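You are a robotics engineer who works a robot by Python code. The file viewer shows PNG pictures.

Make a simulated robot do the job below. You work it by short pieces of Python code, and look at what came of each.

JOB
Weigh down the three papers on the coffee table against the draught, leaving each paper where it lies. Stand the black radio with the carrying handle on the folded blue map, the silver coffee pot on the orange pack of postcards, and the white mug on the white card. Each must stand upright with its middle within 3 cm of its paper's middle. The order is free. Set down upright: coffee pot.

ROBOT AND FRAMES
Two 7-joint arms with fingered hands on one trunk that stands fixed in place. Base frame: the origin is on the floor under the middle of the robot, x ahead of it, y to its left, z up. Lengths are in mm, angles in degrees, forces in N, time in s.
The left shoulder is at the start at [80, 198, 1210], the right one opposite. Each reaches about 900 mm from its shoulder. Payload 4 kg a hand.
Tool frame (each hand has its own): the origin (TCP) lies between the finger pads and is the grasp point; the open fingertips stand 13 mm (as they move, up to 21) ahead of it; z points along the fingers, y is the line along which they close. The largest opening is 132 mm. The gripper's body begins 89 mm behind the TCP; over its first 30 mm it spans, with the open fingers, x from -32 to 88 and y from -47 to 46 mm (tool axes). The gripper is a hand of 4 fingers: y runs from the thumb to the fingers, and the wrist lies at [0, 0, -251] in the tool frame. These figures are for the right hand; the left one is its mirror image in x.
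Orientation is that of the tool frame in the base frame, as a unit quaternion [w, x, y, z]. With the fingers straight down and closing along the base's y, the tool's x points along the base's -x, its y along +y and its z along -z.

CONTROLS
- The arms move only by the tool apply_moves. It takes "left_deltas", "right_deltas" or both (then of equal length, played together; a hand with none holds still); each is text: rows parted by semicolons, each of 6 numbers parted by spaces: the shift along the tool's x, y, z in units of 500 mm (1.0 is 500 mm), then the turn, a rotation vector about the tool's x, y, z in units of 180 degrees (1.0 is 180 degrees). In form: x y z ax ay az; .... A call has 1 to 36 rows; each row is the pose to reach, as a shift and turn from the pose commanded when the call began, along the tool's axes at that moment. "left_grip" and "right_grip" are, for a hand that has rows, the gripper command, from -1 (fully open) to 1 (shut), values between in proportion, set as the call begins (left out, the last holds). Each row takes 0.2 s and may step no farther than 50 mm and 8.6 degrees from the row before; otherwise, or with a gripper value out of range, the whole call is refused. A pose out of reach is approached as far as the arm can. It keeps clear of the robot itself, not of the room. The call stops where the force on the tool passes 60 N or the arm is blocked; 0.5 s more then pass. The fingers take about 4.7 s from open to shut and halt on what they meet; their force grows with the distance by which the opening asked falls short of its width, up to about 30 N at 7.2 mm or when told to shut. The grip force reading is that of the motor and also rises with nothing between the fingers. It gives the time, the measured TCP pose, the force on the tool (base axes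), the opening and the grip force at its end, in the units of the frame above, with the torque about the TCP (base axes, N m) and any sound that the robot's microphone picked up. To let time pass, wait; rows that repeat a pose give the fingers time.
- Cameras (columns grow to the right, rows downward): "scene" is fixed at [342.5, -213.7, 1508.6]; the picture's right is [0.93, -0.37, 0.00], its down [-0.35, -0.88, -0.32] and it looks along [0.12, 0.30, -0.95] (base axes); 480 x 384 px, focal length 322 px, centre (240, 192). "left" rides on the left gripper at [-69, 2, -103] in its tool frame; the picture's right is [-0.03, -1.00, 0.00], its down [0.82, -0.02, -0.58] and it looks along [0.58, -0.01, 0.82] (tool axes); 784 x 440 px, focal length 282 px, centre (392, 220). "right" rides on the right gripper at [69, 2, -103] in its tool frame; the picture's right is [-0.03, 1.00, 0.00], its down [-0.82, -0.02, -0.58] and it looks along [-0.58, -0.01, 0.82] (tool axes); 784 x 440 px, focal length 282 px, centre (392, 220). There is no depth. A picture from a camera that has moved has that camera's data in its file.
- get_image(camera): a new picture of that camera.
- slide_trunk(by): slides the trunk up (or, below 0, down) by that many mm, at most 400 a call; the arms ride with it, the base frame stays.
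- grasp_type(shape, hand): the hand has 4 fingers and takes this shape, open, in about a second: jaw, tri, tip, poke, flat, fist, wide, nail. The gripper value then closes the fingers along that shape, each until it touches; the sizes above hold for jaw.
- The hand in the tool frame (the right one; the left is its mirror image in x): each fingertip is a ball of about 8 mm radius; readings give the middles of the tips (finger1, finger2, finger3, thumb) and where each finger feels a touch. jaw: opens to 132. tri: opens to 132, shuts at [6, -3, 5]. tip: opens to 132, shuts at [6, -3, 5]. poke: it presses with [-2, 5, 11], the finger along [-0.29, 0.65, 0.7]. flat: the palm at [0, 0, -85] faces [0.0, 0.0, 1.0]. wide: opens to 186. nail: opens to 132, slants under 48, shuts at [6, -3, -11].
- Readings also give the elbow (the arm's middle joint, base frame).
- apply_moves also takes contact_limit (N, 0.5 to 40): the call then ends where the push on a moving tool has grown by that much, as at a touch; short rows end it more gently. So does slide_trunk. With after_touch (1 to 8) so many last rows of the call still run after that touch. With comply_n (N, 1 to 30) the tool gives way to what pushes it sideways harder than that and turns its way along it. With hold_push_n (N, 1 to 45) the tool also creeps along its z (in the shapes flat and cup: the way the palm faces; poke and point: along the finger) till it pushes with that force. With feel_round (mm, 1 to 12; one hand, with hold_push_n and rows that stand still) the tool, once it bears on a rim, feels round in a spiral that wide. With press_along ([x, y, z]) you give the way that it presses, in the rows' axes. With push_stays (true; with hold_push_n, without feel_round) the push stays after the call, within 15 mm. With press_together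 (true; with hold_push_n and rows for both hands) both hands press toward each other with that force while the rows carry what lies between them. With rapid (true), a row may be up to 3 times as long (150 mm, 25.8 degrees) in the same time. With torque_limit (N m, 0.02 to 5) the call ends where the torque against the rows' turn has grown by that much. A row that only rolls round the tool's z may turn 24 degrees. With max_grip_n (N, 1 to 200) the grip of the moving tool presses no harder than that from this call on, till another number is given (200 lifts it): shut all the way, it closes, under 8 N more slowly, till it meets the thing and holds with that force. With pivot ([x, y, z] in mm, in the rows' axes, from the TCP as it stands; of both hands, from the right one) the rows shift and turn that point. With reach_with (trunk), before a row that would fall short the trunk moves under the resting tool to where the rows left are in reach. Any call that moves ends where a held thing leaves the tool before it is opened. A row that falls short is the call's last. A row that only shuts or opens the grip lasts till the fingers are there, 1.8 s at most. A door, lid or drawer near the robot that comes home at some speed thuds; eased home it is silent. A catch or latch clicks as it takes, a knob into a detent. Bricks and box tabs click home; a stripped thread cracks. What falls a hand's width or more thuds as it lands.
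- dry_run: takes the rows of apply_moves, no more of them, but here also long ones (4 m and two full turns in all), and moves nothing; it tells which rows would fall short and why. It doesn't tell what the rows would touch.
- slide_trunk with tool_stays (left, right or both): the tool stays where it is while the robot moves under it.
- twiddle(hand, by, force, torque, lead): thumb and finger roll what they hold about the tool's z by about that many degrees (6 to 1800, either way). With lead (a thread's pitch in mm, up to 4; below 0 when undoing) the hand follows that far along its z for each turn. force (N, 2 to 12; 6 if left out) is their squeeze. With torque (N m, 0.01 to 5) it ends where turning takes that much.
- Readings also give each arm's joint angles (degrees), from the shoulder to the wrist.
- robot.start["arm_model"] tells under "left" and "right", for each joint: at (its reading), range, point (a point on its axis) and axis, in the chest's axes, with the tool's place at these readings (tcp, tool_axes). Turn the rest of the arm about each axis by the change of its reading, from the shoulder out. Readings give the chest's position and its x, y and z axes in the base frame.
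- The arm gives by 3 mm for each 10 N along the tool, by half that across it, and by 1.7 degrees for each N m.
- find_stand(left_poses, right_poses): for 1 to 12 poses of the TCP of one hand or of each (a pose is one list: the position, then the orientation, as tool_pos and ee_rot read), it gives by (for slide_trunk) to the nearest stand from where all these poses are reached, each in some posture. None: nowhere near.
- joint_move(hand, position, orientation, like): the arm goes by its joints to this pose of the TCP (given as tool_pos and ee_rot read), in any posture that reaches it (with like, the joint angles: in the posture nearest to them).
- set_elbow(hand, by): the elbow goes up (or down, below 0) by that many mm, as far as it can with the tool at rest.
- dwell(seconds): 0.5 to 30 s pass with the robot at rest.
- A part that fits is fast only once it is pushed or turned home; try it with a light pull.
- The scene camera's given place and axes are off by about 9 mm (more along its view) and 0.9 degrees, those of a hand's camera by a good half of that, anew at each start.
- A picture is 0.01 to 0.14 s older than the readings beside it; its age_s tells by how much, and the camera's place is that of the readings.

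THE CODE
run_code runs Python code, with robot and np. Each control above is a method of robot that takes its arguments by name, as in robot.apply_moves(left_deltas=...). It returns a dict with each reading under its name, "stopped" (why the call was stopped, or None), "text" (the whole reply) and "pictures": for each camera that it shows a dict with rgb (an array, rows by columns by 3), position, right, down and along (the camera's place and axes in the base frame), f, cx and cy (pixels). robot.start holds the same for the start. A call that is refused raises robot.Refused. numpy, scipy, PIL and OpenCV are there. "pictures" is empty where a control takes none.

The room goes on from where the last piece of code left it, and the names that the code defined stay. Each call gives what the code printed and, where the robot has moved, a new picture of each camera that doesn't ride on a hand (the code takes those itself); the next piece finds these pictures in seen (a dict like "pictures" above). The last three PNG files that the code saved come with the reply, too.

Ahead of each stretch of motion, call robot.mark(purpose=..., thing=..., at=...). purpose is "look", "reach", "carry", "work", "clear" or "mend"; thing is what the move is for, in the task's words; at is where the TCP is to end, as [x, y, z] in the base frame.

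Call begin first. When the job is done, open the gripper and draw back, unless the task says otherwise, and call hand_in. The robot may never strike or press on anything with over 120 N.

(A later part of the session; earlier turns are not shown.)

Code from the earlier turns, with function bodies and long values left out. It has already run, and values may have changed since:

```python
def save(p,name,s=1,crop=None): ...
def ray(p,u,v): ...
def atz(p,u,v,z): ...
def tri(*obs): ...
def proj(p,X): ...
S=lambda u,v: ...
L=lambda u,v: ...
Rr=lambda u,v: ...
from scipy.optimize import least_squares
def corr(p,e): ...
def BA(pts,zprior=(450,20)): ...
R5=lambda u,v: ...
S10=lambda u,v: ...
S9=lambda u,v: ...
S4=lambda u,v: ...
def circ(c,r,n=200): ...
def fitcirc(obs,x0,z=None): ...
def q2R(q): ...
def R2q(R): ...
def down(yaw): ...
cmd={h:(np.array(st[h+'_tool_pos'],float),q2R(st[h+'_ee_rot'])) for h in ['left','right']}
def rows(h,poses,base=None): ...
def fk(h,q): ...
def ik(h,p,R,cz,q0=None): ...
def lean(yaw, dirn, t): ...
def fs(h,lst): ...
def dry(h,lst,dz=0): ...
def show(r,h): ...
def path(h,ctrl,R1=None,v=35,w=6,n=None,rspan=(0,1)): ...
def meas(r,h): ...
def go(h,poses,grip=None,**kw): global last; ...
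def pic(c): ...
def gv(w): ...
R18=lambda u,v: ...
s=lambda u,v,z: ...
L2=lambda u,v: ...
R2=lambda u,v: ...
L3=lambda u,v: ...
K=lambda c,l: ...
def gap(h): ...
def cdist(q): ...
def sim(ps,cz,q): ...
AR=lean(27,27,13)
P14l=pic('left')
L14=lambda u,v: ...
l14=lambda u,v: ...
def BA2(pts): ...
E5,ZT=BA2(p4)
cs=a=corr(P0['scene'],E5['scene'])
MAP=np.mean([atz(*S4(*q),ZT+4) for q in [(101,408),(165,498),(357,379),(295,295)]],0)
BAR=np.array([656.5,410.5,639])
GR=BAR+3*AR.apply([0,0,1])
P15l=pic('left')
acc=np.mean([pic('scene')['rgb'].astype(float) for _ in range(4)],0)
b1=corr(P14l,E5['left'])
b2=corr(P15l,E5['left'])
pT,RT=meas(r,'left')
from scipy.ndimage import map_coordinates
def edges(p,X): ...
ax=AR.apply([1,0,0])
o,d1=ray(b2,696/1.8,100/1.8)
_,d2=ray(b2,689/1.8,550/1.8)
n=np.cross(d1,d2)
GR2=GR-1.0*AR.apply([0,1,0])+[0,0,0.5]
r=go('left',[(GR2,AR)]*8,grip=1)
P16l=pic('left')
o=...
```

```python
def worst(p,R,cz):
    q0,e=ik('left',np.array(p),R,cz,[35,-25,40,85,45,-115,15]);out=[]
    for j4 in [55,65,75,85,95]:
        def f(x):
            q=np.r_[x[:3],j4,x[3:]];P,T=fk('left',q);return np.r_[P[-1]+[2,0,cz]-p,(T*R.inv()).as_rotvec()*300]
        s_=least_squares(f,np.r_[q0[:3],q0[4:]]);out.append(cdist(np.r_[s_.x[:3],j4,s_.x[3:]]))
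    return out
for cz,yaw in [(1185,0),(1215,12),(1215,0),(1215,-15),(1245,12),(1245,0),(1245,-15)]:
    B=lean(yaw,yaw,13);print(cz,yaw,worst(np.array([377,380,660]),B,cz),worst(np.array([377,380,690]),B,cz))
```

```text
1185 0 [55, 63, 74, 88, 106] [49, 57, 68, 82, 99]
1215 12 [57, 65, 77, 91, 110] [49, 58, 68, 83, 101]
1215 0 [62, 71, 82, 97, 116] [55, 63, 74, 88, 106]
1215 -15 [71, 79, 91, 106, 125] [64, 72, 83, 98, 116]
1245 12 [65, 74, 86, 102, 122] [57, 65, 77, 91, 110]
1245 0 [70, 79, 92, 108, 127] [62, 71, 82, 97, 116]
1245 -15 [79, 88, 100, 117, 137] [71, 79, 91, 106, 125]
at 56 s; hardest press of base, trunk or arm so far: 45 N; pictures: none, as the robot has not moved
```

```python
BR=lean(-25,-25,13);TR=np.array([377,380,GR[2]+2])
print(worst(TR+[0,0,25],BR,1255),worst(TR+[15,0,50],BR,1255))
robot.mark(purpose='carry',thing='black radio with the carrying handle',at=TR.round(0).tolist())
r=robot.slide_trunk(by=140);show(r,'left');print(r.get('left_touch'),r['left_fingertips'],r['left_ee_rot'],np.round(R2q(AR),3));print(r['text'][-420:])
cmd['left']=meas(r,'left');cmd['right']=meas(r,'right')
P17l=pic('left');save(P17l,'l.png',1.8)
```

```text
[87, 97, 110, 126, 147] [85, 95, 109, 126, 147]
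t 58.0 stopped None | pos [658.3, 408.8, 777.8] F [0.2, 0.9, -10.8] M [0.05, -0.01, 0.01] w 11.0 gf 29.8 chest [4.2, 1.2, 1259.3] q [19.3, 35.1, 15.3, 43.3, 27.3, -96.8, 36.9]
[[-18.4, 4.2, 2.6], [17.8, 4.3, 2.6], [18.1, -6.9, 3.3], [-18.8, -6.9, 2.2]] [[-17.8, 9.8, 4.3], [18.1, 8.8, 3.4], [17.9, -10.9, 4.1], [-18.5, -11.1, 3.9]] [0.056, 0.522, 0.846, 0.097] [0.059 0.519 0.847 0.097]
ght_fingertips: [[18.5, 74.1, 5.2], [-18.1, 74.2, 4.6], [-18.7, -74.5, 4.6], [17.7, -73.6, 5.1]]
right_joint angles: [0.3, -38.7, 96.0, 60.1, 71.2, -160.9, 28.5]
right_elbow: [136.3, -196.1, 1069.1]
trunk travel left (down, up): [-668.0, 172.0]
chest position: [4.2, 1.2, 1259.3]
chest axes: [[1.0, 0.0, -0.004], [0.0, 1.0, -0.0015], [0.004, 0.0015, 1.0]]
hardest press of base, trunk or arm so far: 45 N
stops so far: 2
at 58 s; hardest press of base, trunk or arm so far: 45 N; pictures: scene, l.png
```

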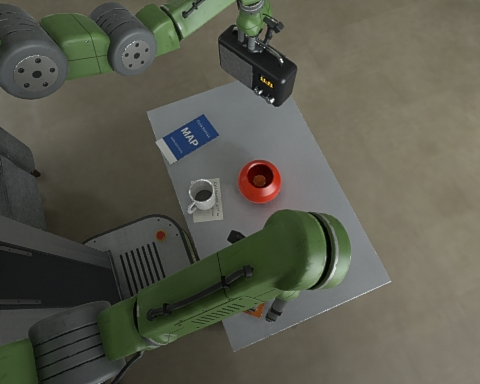

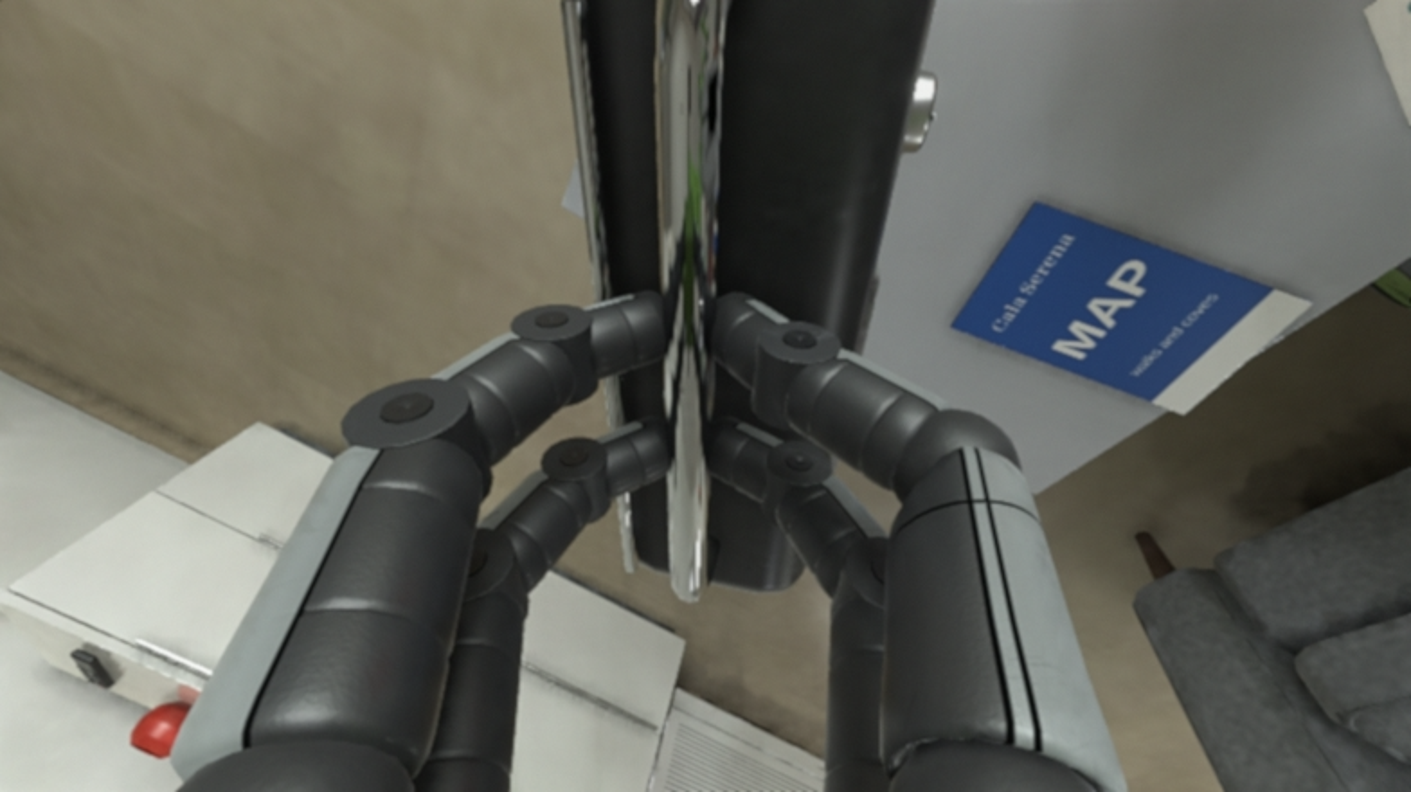

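```python
c=corr(P17l,E5['left']);M2=np.mean([atz(*o,453) for o in K(c,[(1036,201),(951,325),(1184,414),(1311,303)])],0);print(M2)
TR=np.array([*((M2+MAP)/2)[:2],638.])+1.0*BR.apply([0,1,0]);print(TR)
pp=path('left',[[520,400,715],[TR[0]+8,TR[1],675],TR+[0,0,18]],BR,v=26,rspan=(0,.8))
d=robot.dry_run(left_deltas=rows('left',pp+[(TR,BR)]));print(d['text'])
o,q=sim(pp,1258,r['left_joint angles']);print(o,q.round(0))
if 'fall short' not in d['text'] and min(o)>105:
    r=go('left',pp);print(cdist(r['left_joint angles']),r.get('left_touch'))
P18l=pic('left');save(P18l,'l.png',1.6);save(pic('scene'),'s.png',5,(110,40,330,250))
```

```text
[377.81222746 377.54472908 453.        ]
[378.36602483 377.89459564 638.22495105]
every row is in reach
left fingertips at the last pose, as now bent (base frame): [[379.0, 357.0, 634.0], [394.0, 390.0, 634.0], [377.0, 398.0, 629.0], [361.0, 364.0, 629.0]]
[267, 261, 251, 239, 225, 212, 200, 188, 178, 168, 159, 150, 141, 135, 131, 130, 130] [  40.  -13.   20.   84.   44. -103.  -33.]
t 62.6 stopped None | pos [378.5, 376.9, 652.9] F [0.0, -0.1, -10.7] M [0.01, 0.01, -0.03] w 11.0 gf 30.2 chest [2.6, 1.7, 1257.8] q [39.8, -15.7, 22.7, 83.0, 43.5, -101.1, -33.8]
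124 [[-18.1, 4.1, 3.1], [17.9, 3.8, 2.6], [18.3, -7.5, 3.0], [-19.3, -7.0, 2.6]]
at 63 s; hardest press of base, trunk or arm so far: 45 N; pictures: scene, l.png, s.png
```

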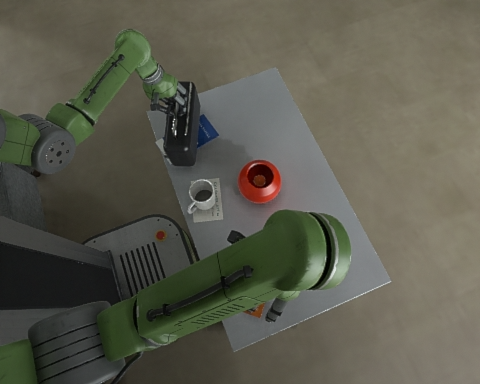

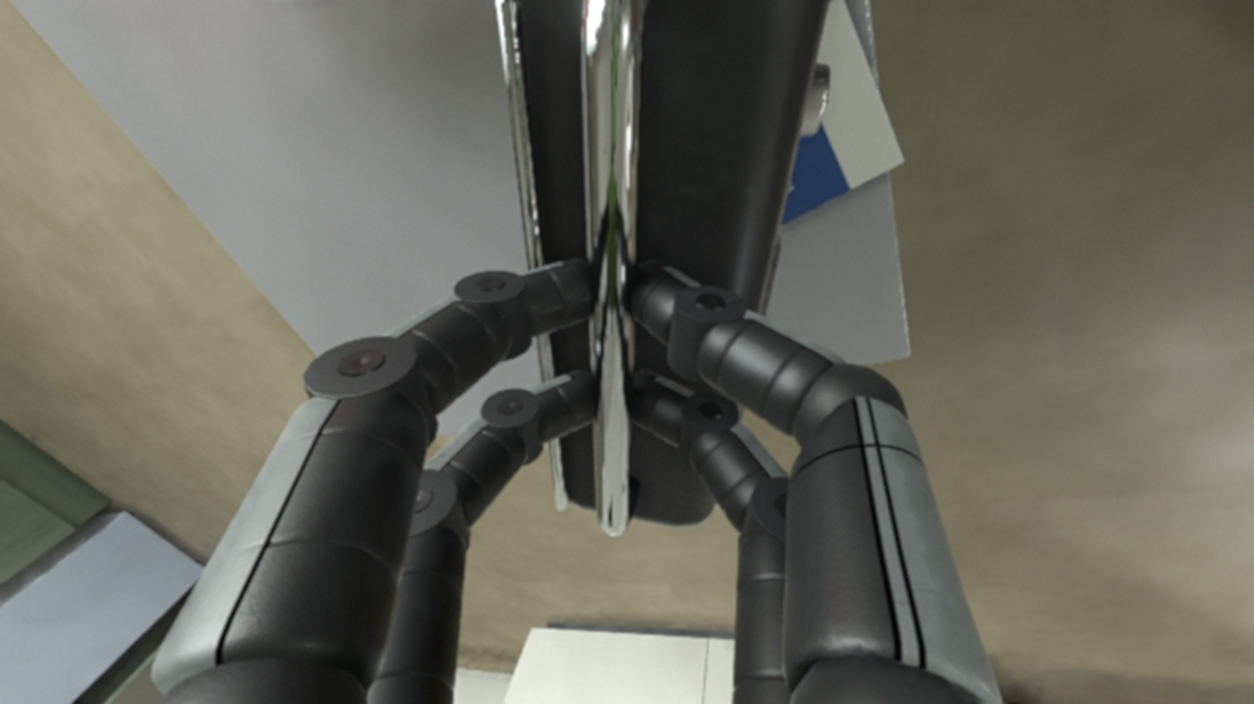

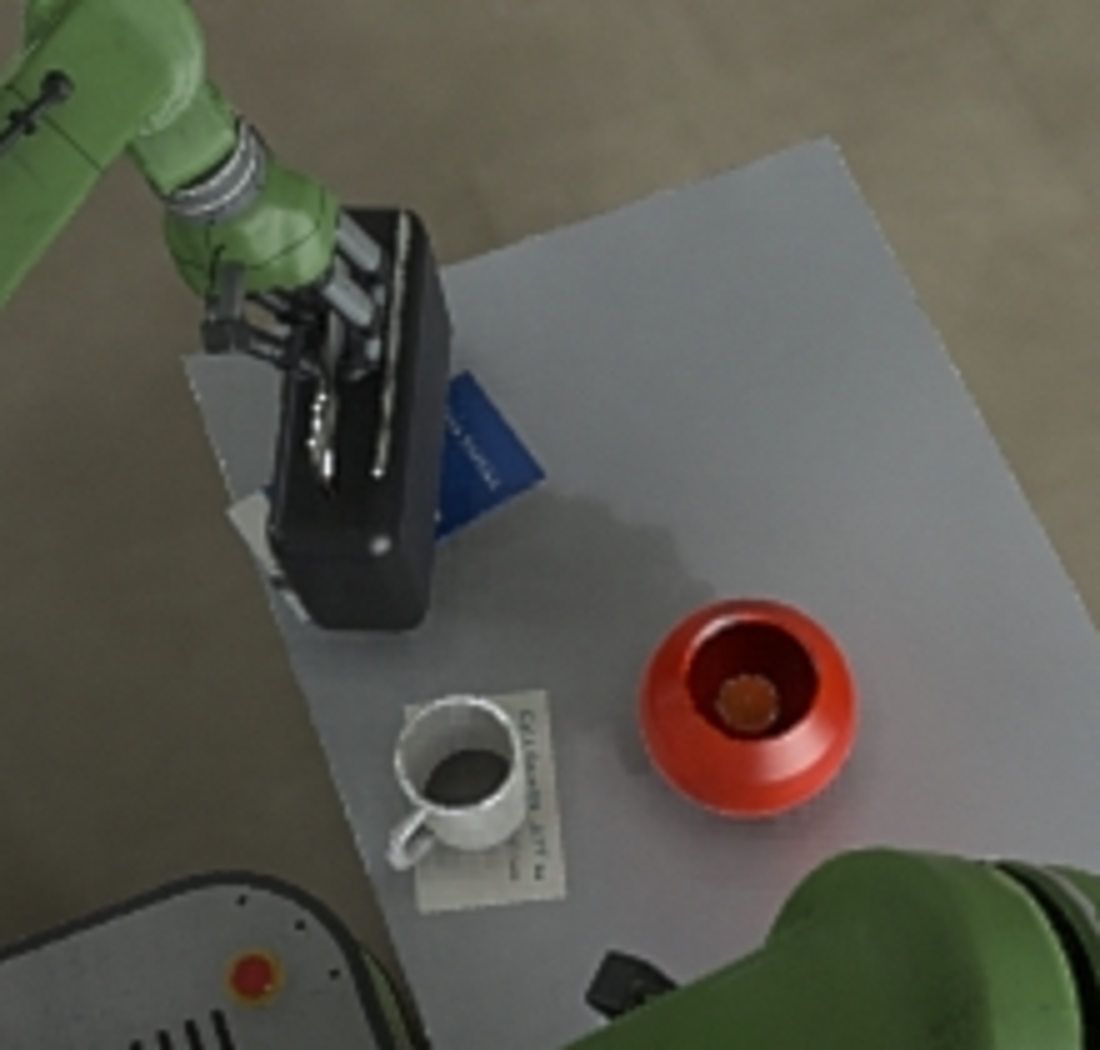

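```python
nb=np.mean([atz(cs,110+u/5,40+v/5,468) for u,v in [(309,629),(427,631)]],0);ctr=nb+124*np.array([np.cos(np.radians(65)),np.sin(np.radians(65)),0]);print(ctr,MAP)
if np.linalg.norm((ctr-MAP)[:2])<12:
    r=go('left',[(TR+[0,0,z],BR) for z in [13,9,6,4,2,0,-2,-4,-6,-8]],contact_limit=9)
    print(r.get('left_touch'))
P19l=pic('left');save(P19l,'l.png',1.6)
```

```text
[380.23863077 385.75041153 468.        ] [377.15366384 379.06803538 453.005748  ]
t 65.2 stopped stopped in row 10 (left hand): the force on the tool changed by as much as was asked; the commanded pose now lies on the row's line, as far along as the tool got | pos [377.5, 377.6, 633.9] F [0.9, 1.0, -7.8] M [-0.03, -0.02, 0.06] w 10.9 gf 30.2 chest [2.5, 1.5, 1257.8] q [39.8, -14.2, 20.6, 80.3, 41.8, -97.0, -36.3]
[[-18.0, 4.7, 2.6], [17.7, 3.6, 1.8], [17.6, -7.5, 2.7], [-17.7, -6.9, 2.1]]
at 65 s; hardest press of base, trunk or arm so far: 45 N; pictures: scene, l.png
```

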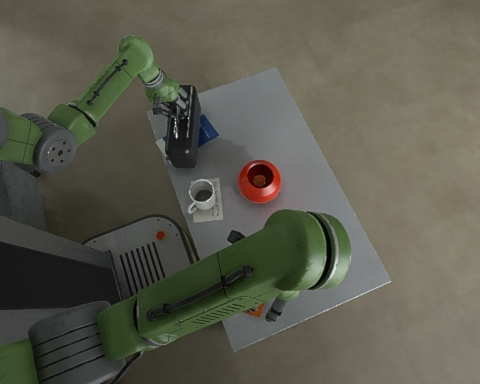

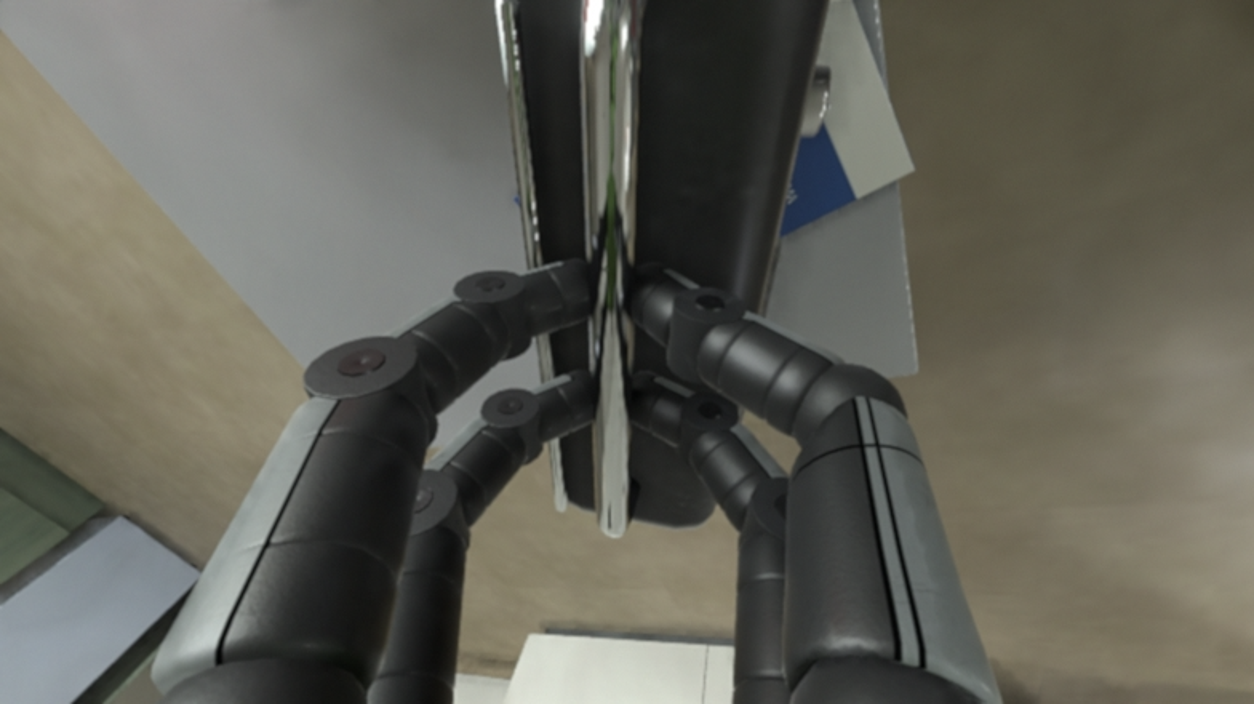

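```python
p0=np.array([TR[0],TR[1],cmd['left'][0][2]]);cmd['left']=(p0,BR)
END=np.array([410,450,770])
pp=path('left',[p0+[-6,3,95],END],BR,v=28)
d=robot.dry_run(left_deltas=rows('left',pp));print(d['text']);W=[worst(p,R,1257)[2:4] for p,R in pp];print(W)
robot.mark(purpose='clear',thing='black radio with the carrying handle',at=END.tolist())
r=go('left',[cmd['left']],grip=gv(52))
if r['left_grip_width']>42 and 'fall short' not in d['text'] and np.min(W)>92:
    r=go('left',pp,grip=-1);print(cdist(r['left_joint angles']))
P20l=pic('left');P20r=pic('right');SF=pic('scene')
save(P20l,'l.png',1.6);save(P20r,'r.png',1.6);save(SF,'s.png',4,(130,40,410,360))
```

```text
every row is in reach
left fingertips at the last pose, as now bent (base frame): [[410.0, 429.0, 768.0], [424.0, 462.0, 768.0], [408.0, 470.0, 764.0], [392.0, 437.0, 765.0]]
[[120, 138], [113, 131], [107, 124], [105, 121], [108, 124], [116, 132], [128, 145], [138, 155], [141, 159]]
t 66.7 stopped None | pos [377.4, 377.3, 633.5] F [0.0, 0.8, -0.6] M [-0.01, 0.02, 0.03] w 52.0 gf 0.0 chest [0.6, -0.0, 1258.8] q [39.8, -14.0, 20.5, 80.1, 41.7, -96.8, -36.5]
t 69.0 stopped None | pos [407.1, 449.0, 771.5] F [0.2, -0.6, -0.2] M [-0.02, -0.03, -0.01] w 132.2 gf 0.1 chest [0.7, 0.2, 1258.8] q [45.2, -9.0, 37.3, 78.5, 58.0, -127.0, -21.7]
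143
at 69 s; hardest press of base, trunk or arm so far: 45 N; pictures: scene, l.png, r.png, s.png
```

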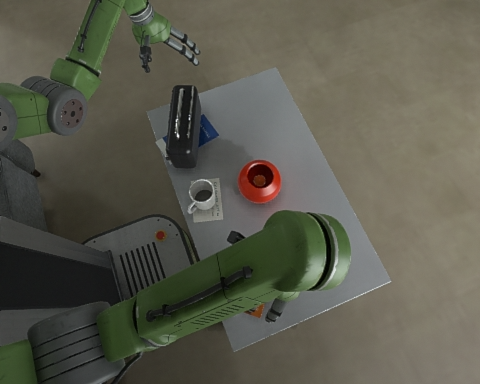

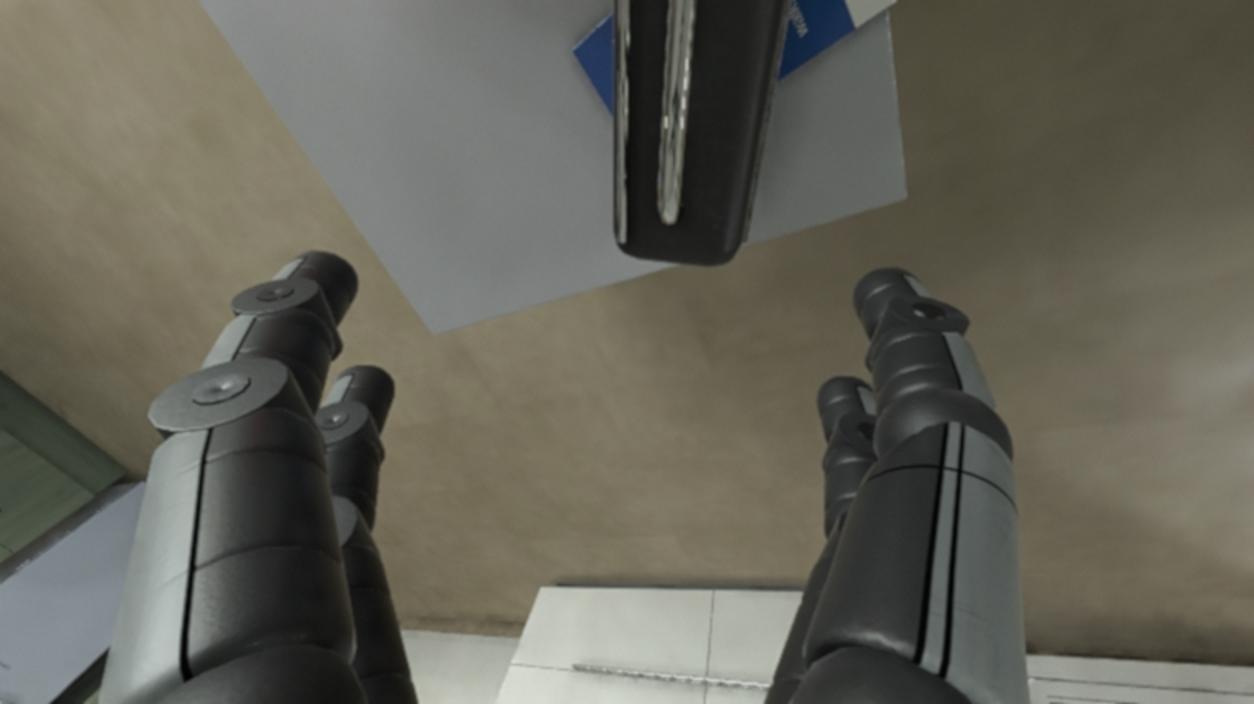

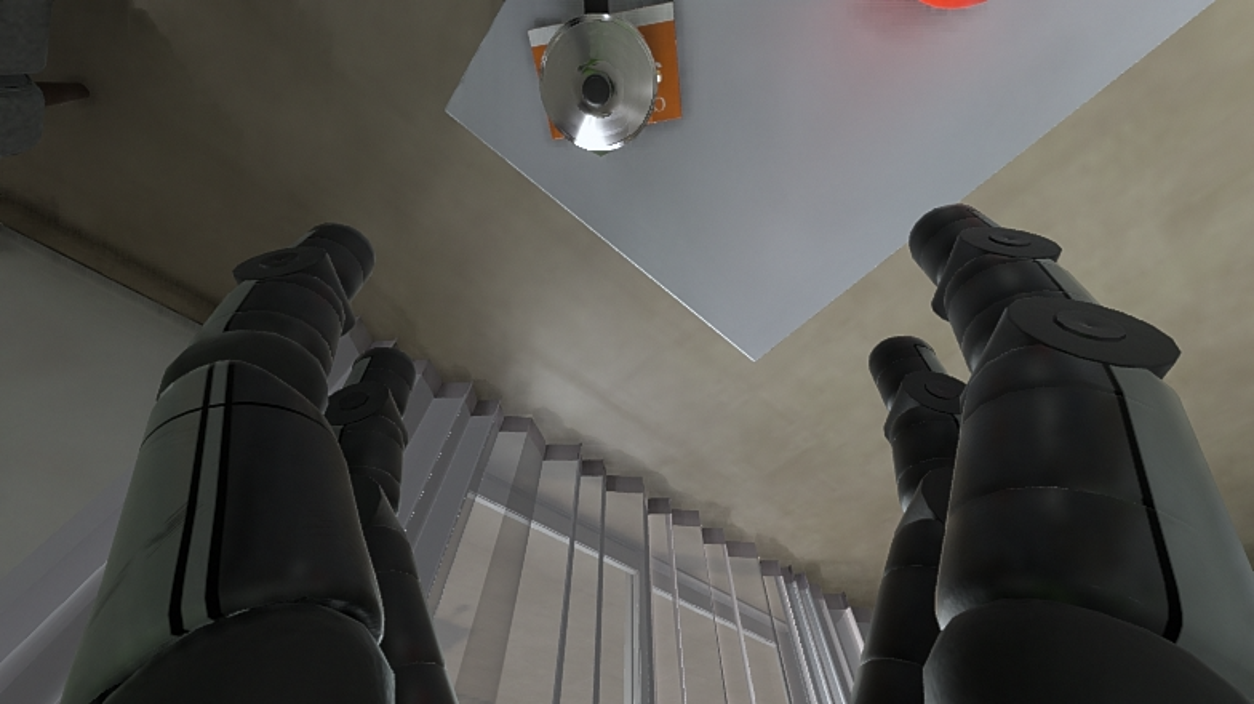

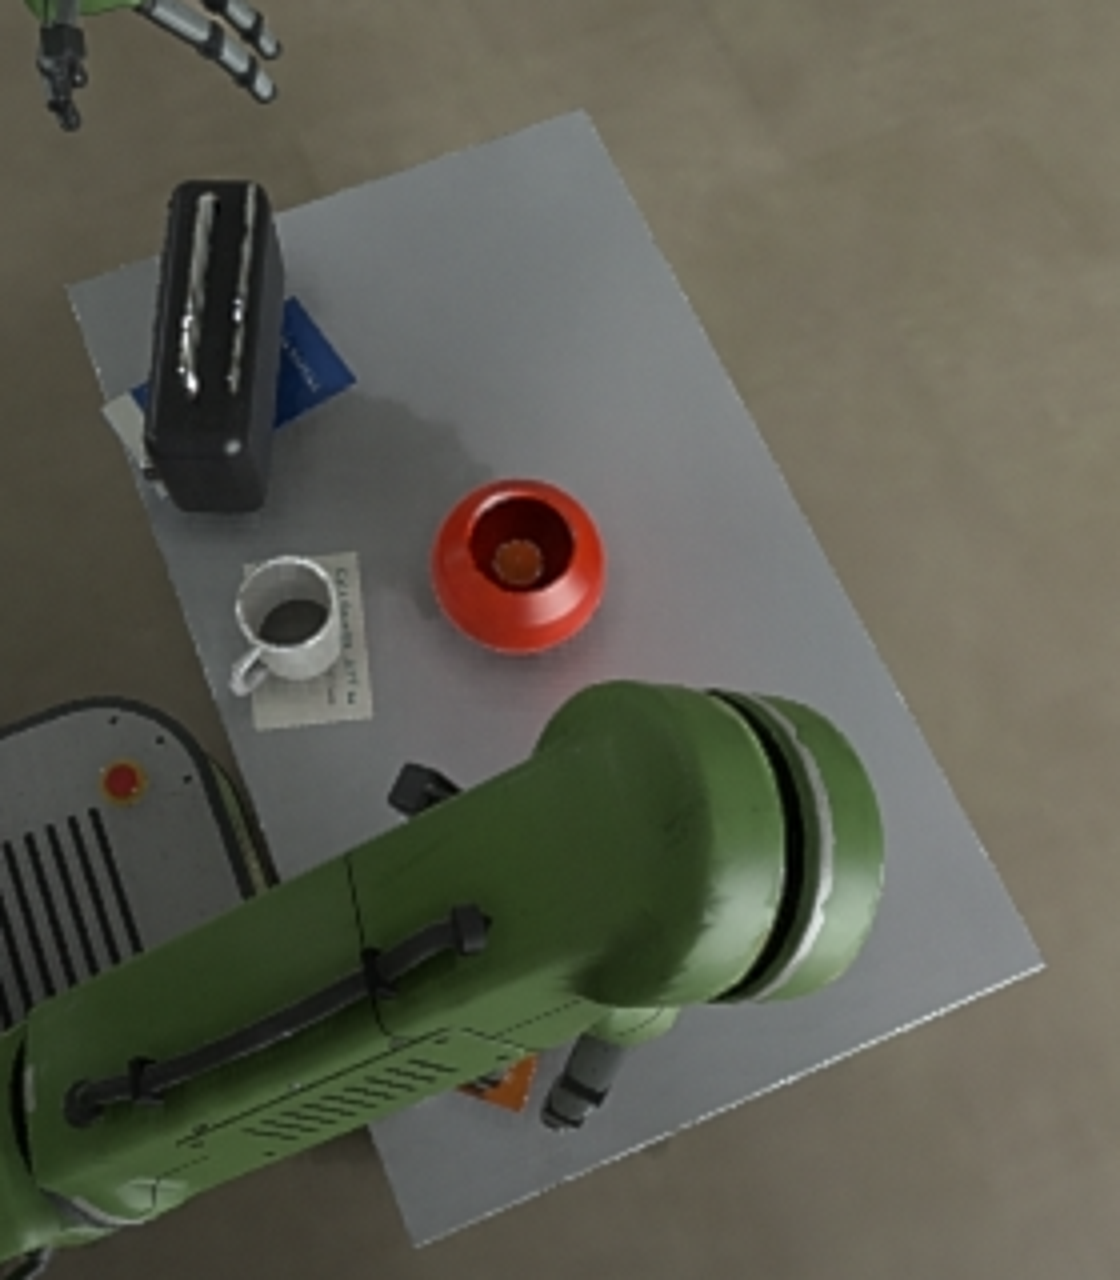

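```python
c=corr(P20r,E5['right']);f=lambda u,v,z:atz(c,u/1.6,v/1.6,z)
pc=np.mean([f(*q,455) for q in [(527,31),(673,2),(682,118),(553,140)]],0);pk=f(596,90,653)
rd=np.mean([atz(*S4(*q),599) for q in [(174,180),(264,181),(241,455),(143,452)]],0)
cd=np.mean([atz(*S4(*q),449) for q in [(243,564),(256,730),(372,717),(357,552)]],0);mg=atz(*S4(286,603),541)
for n,a,b in [('pot',pk,pc),('radio',rd,MAP),('mug',mg,cd)]:print(n,a[:2].round(0),b[:2].round(0),round(np.linalg.norm((a-b)[:2]),1))
```

```text
pot [ 387. -197.] [ 391. -200.] 5.2
radio [379. 375.] [377. 379.] 4.7
mug [355. 136.] [361. 132.] 7.4
at 69 s; hardest press of base, trunk or arm so far: 45 N; pictures: none, as the robot has not moved
```

Request:
hand_in()

```text
Handed in.
```

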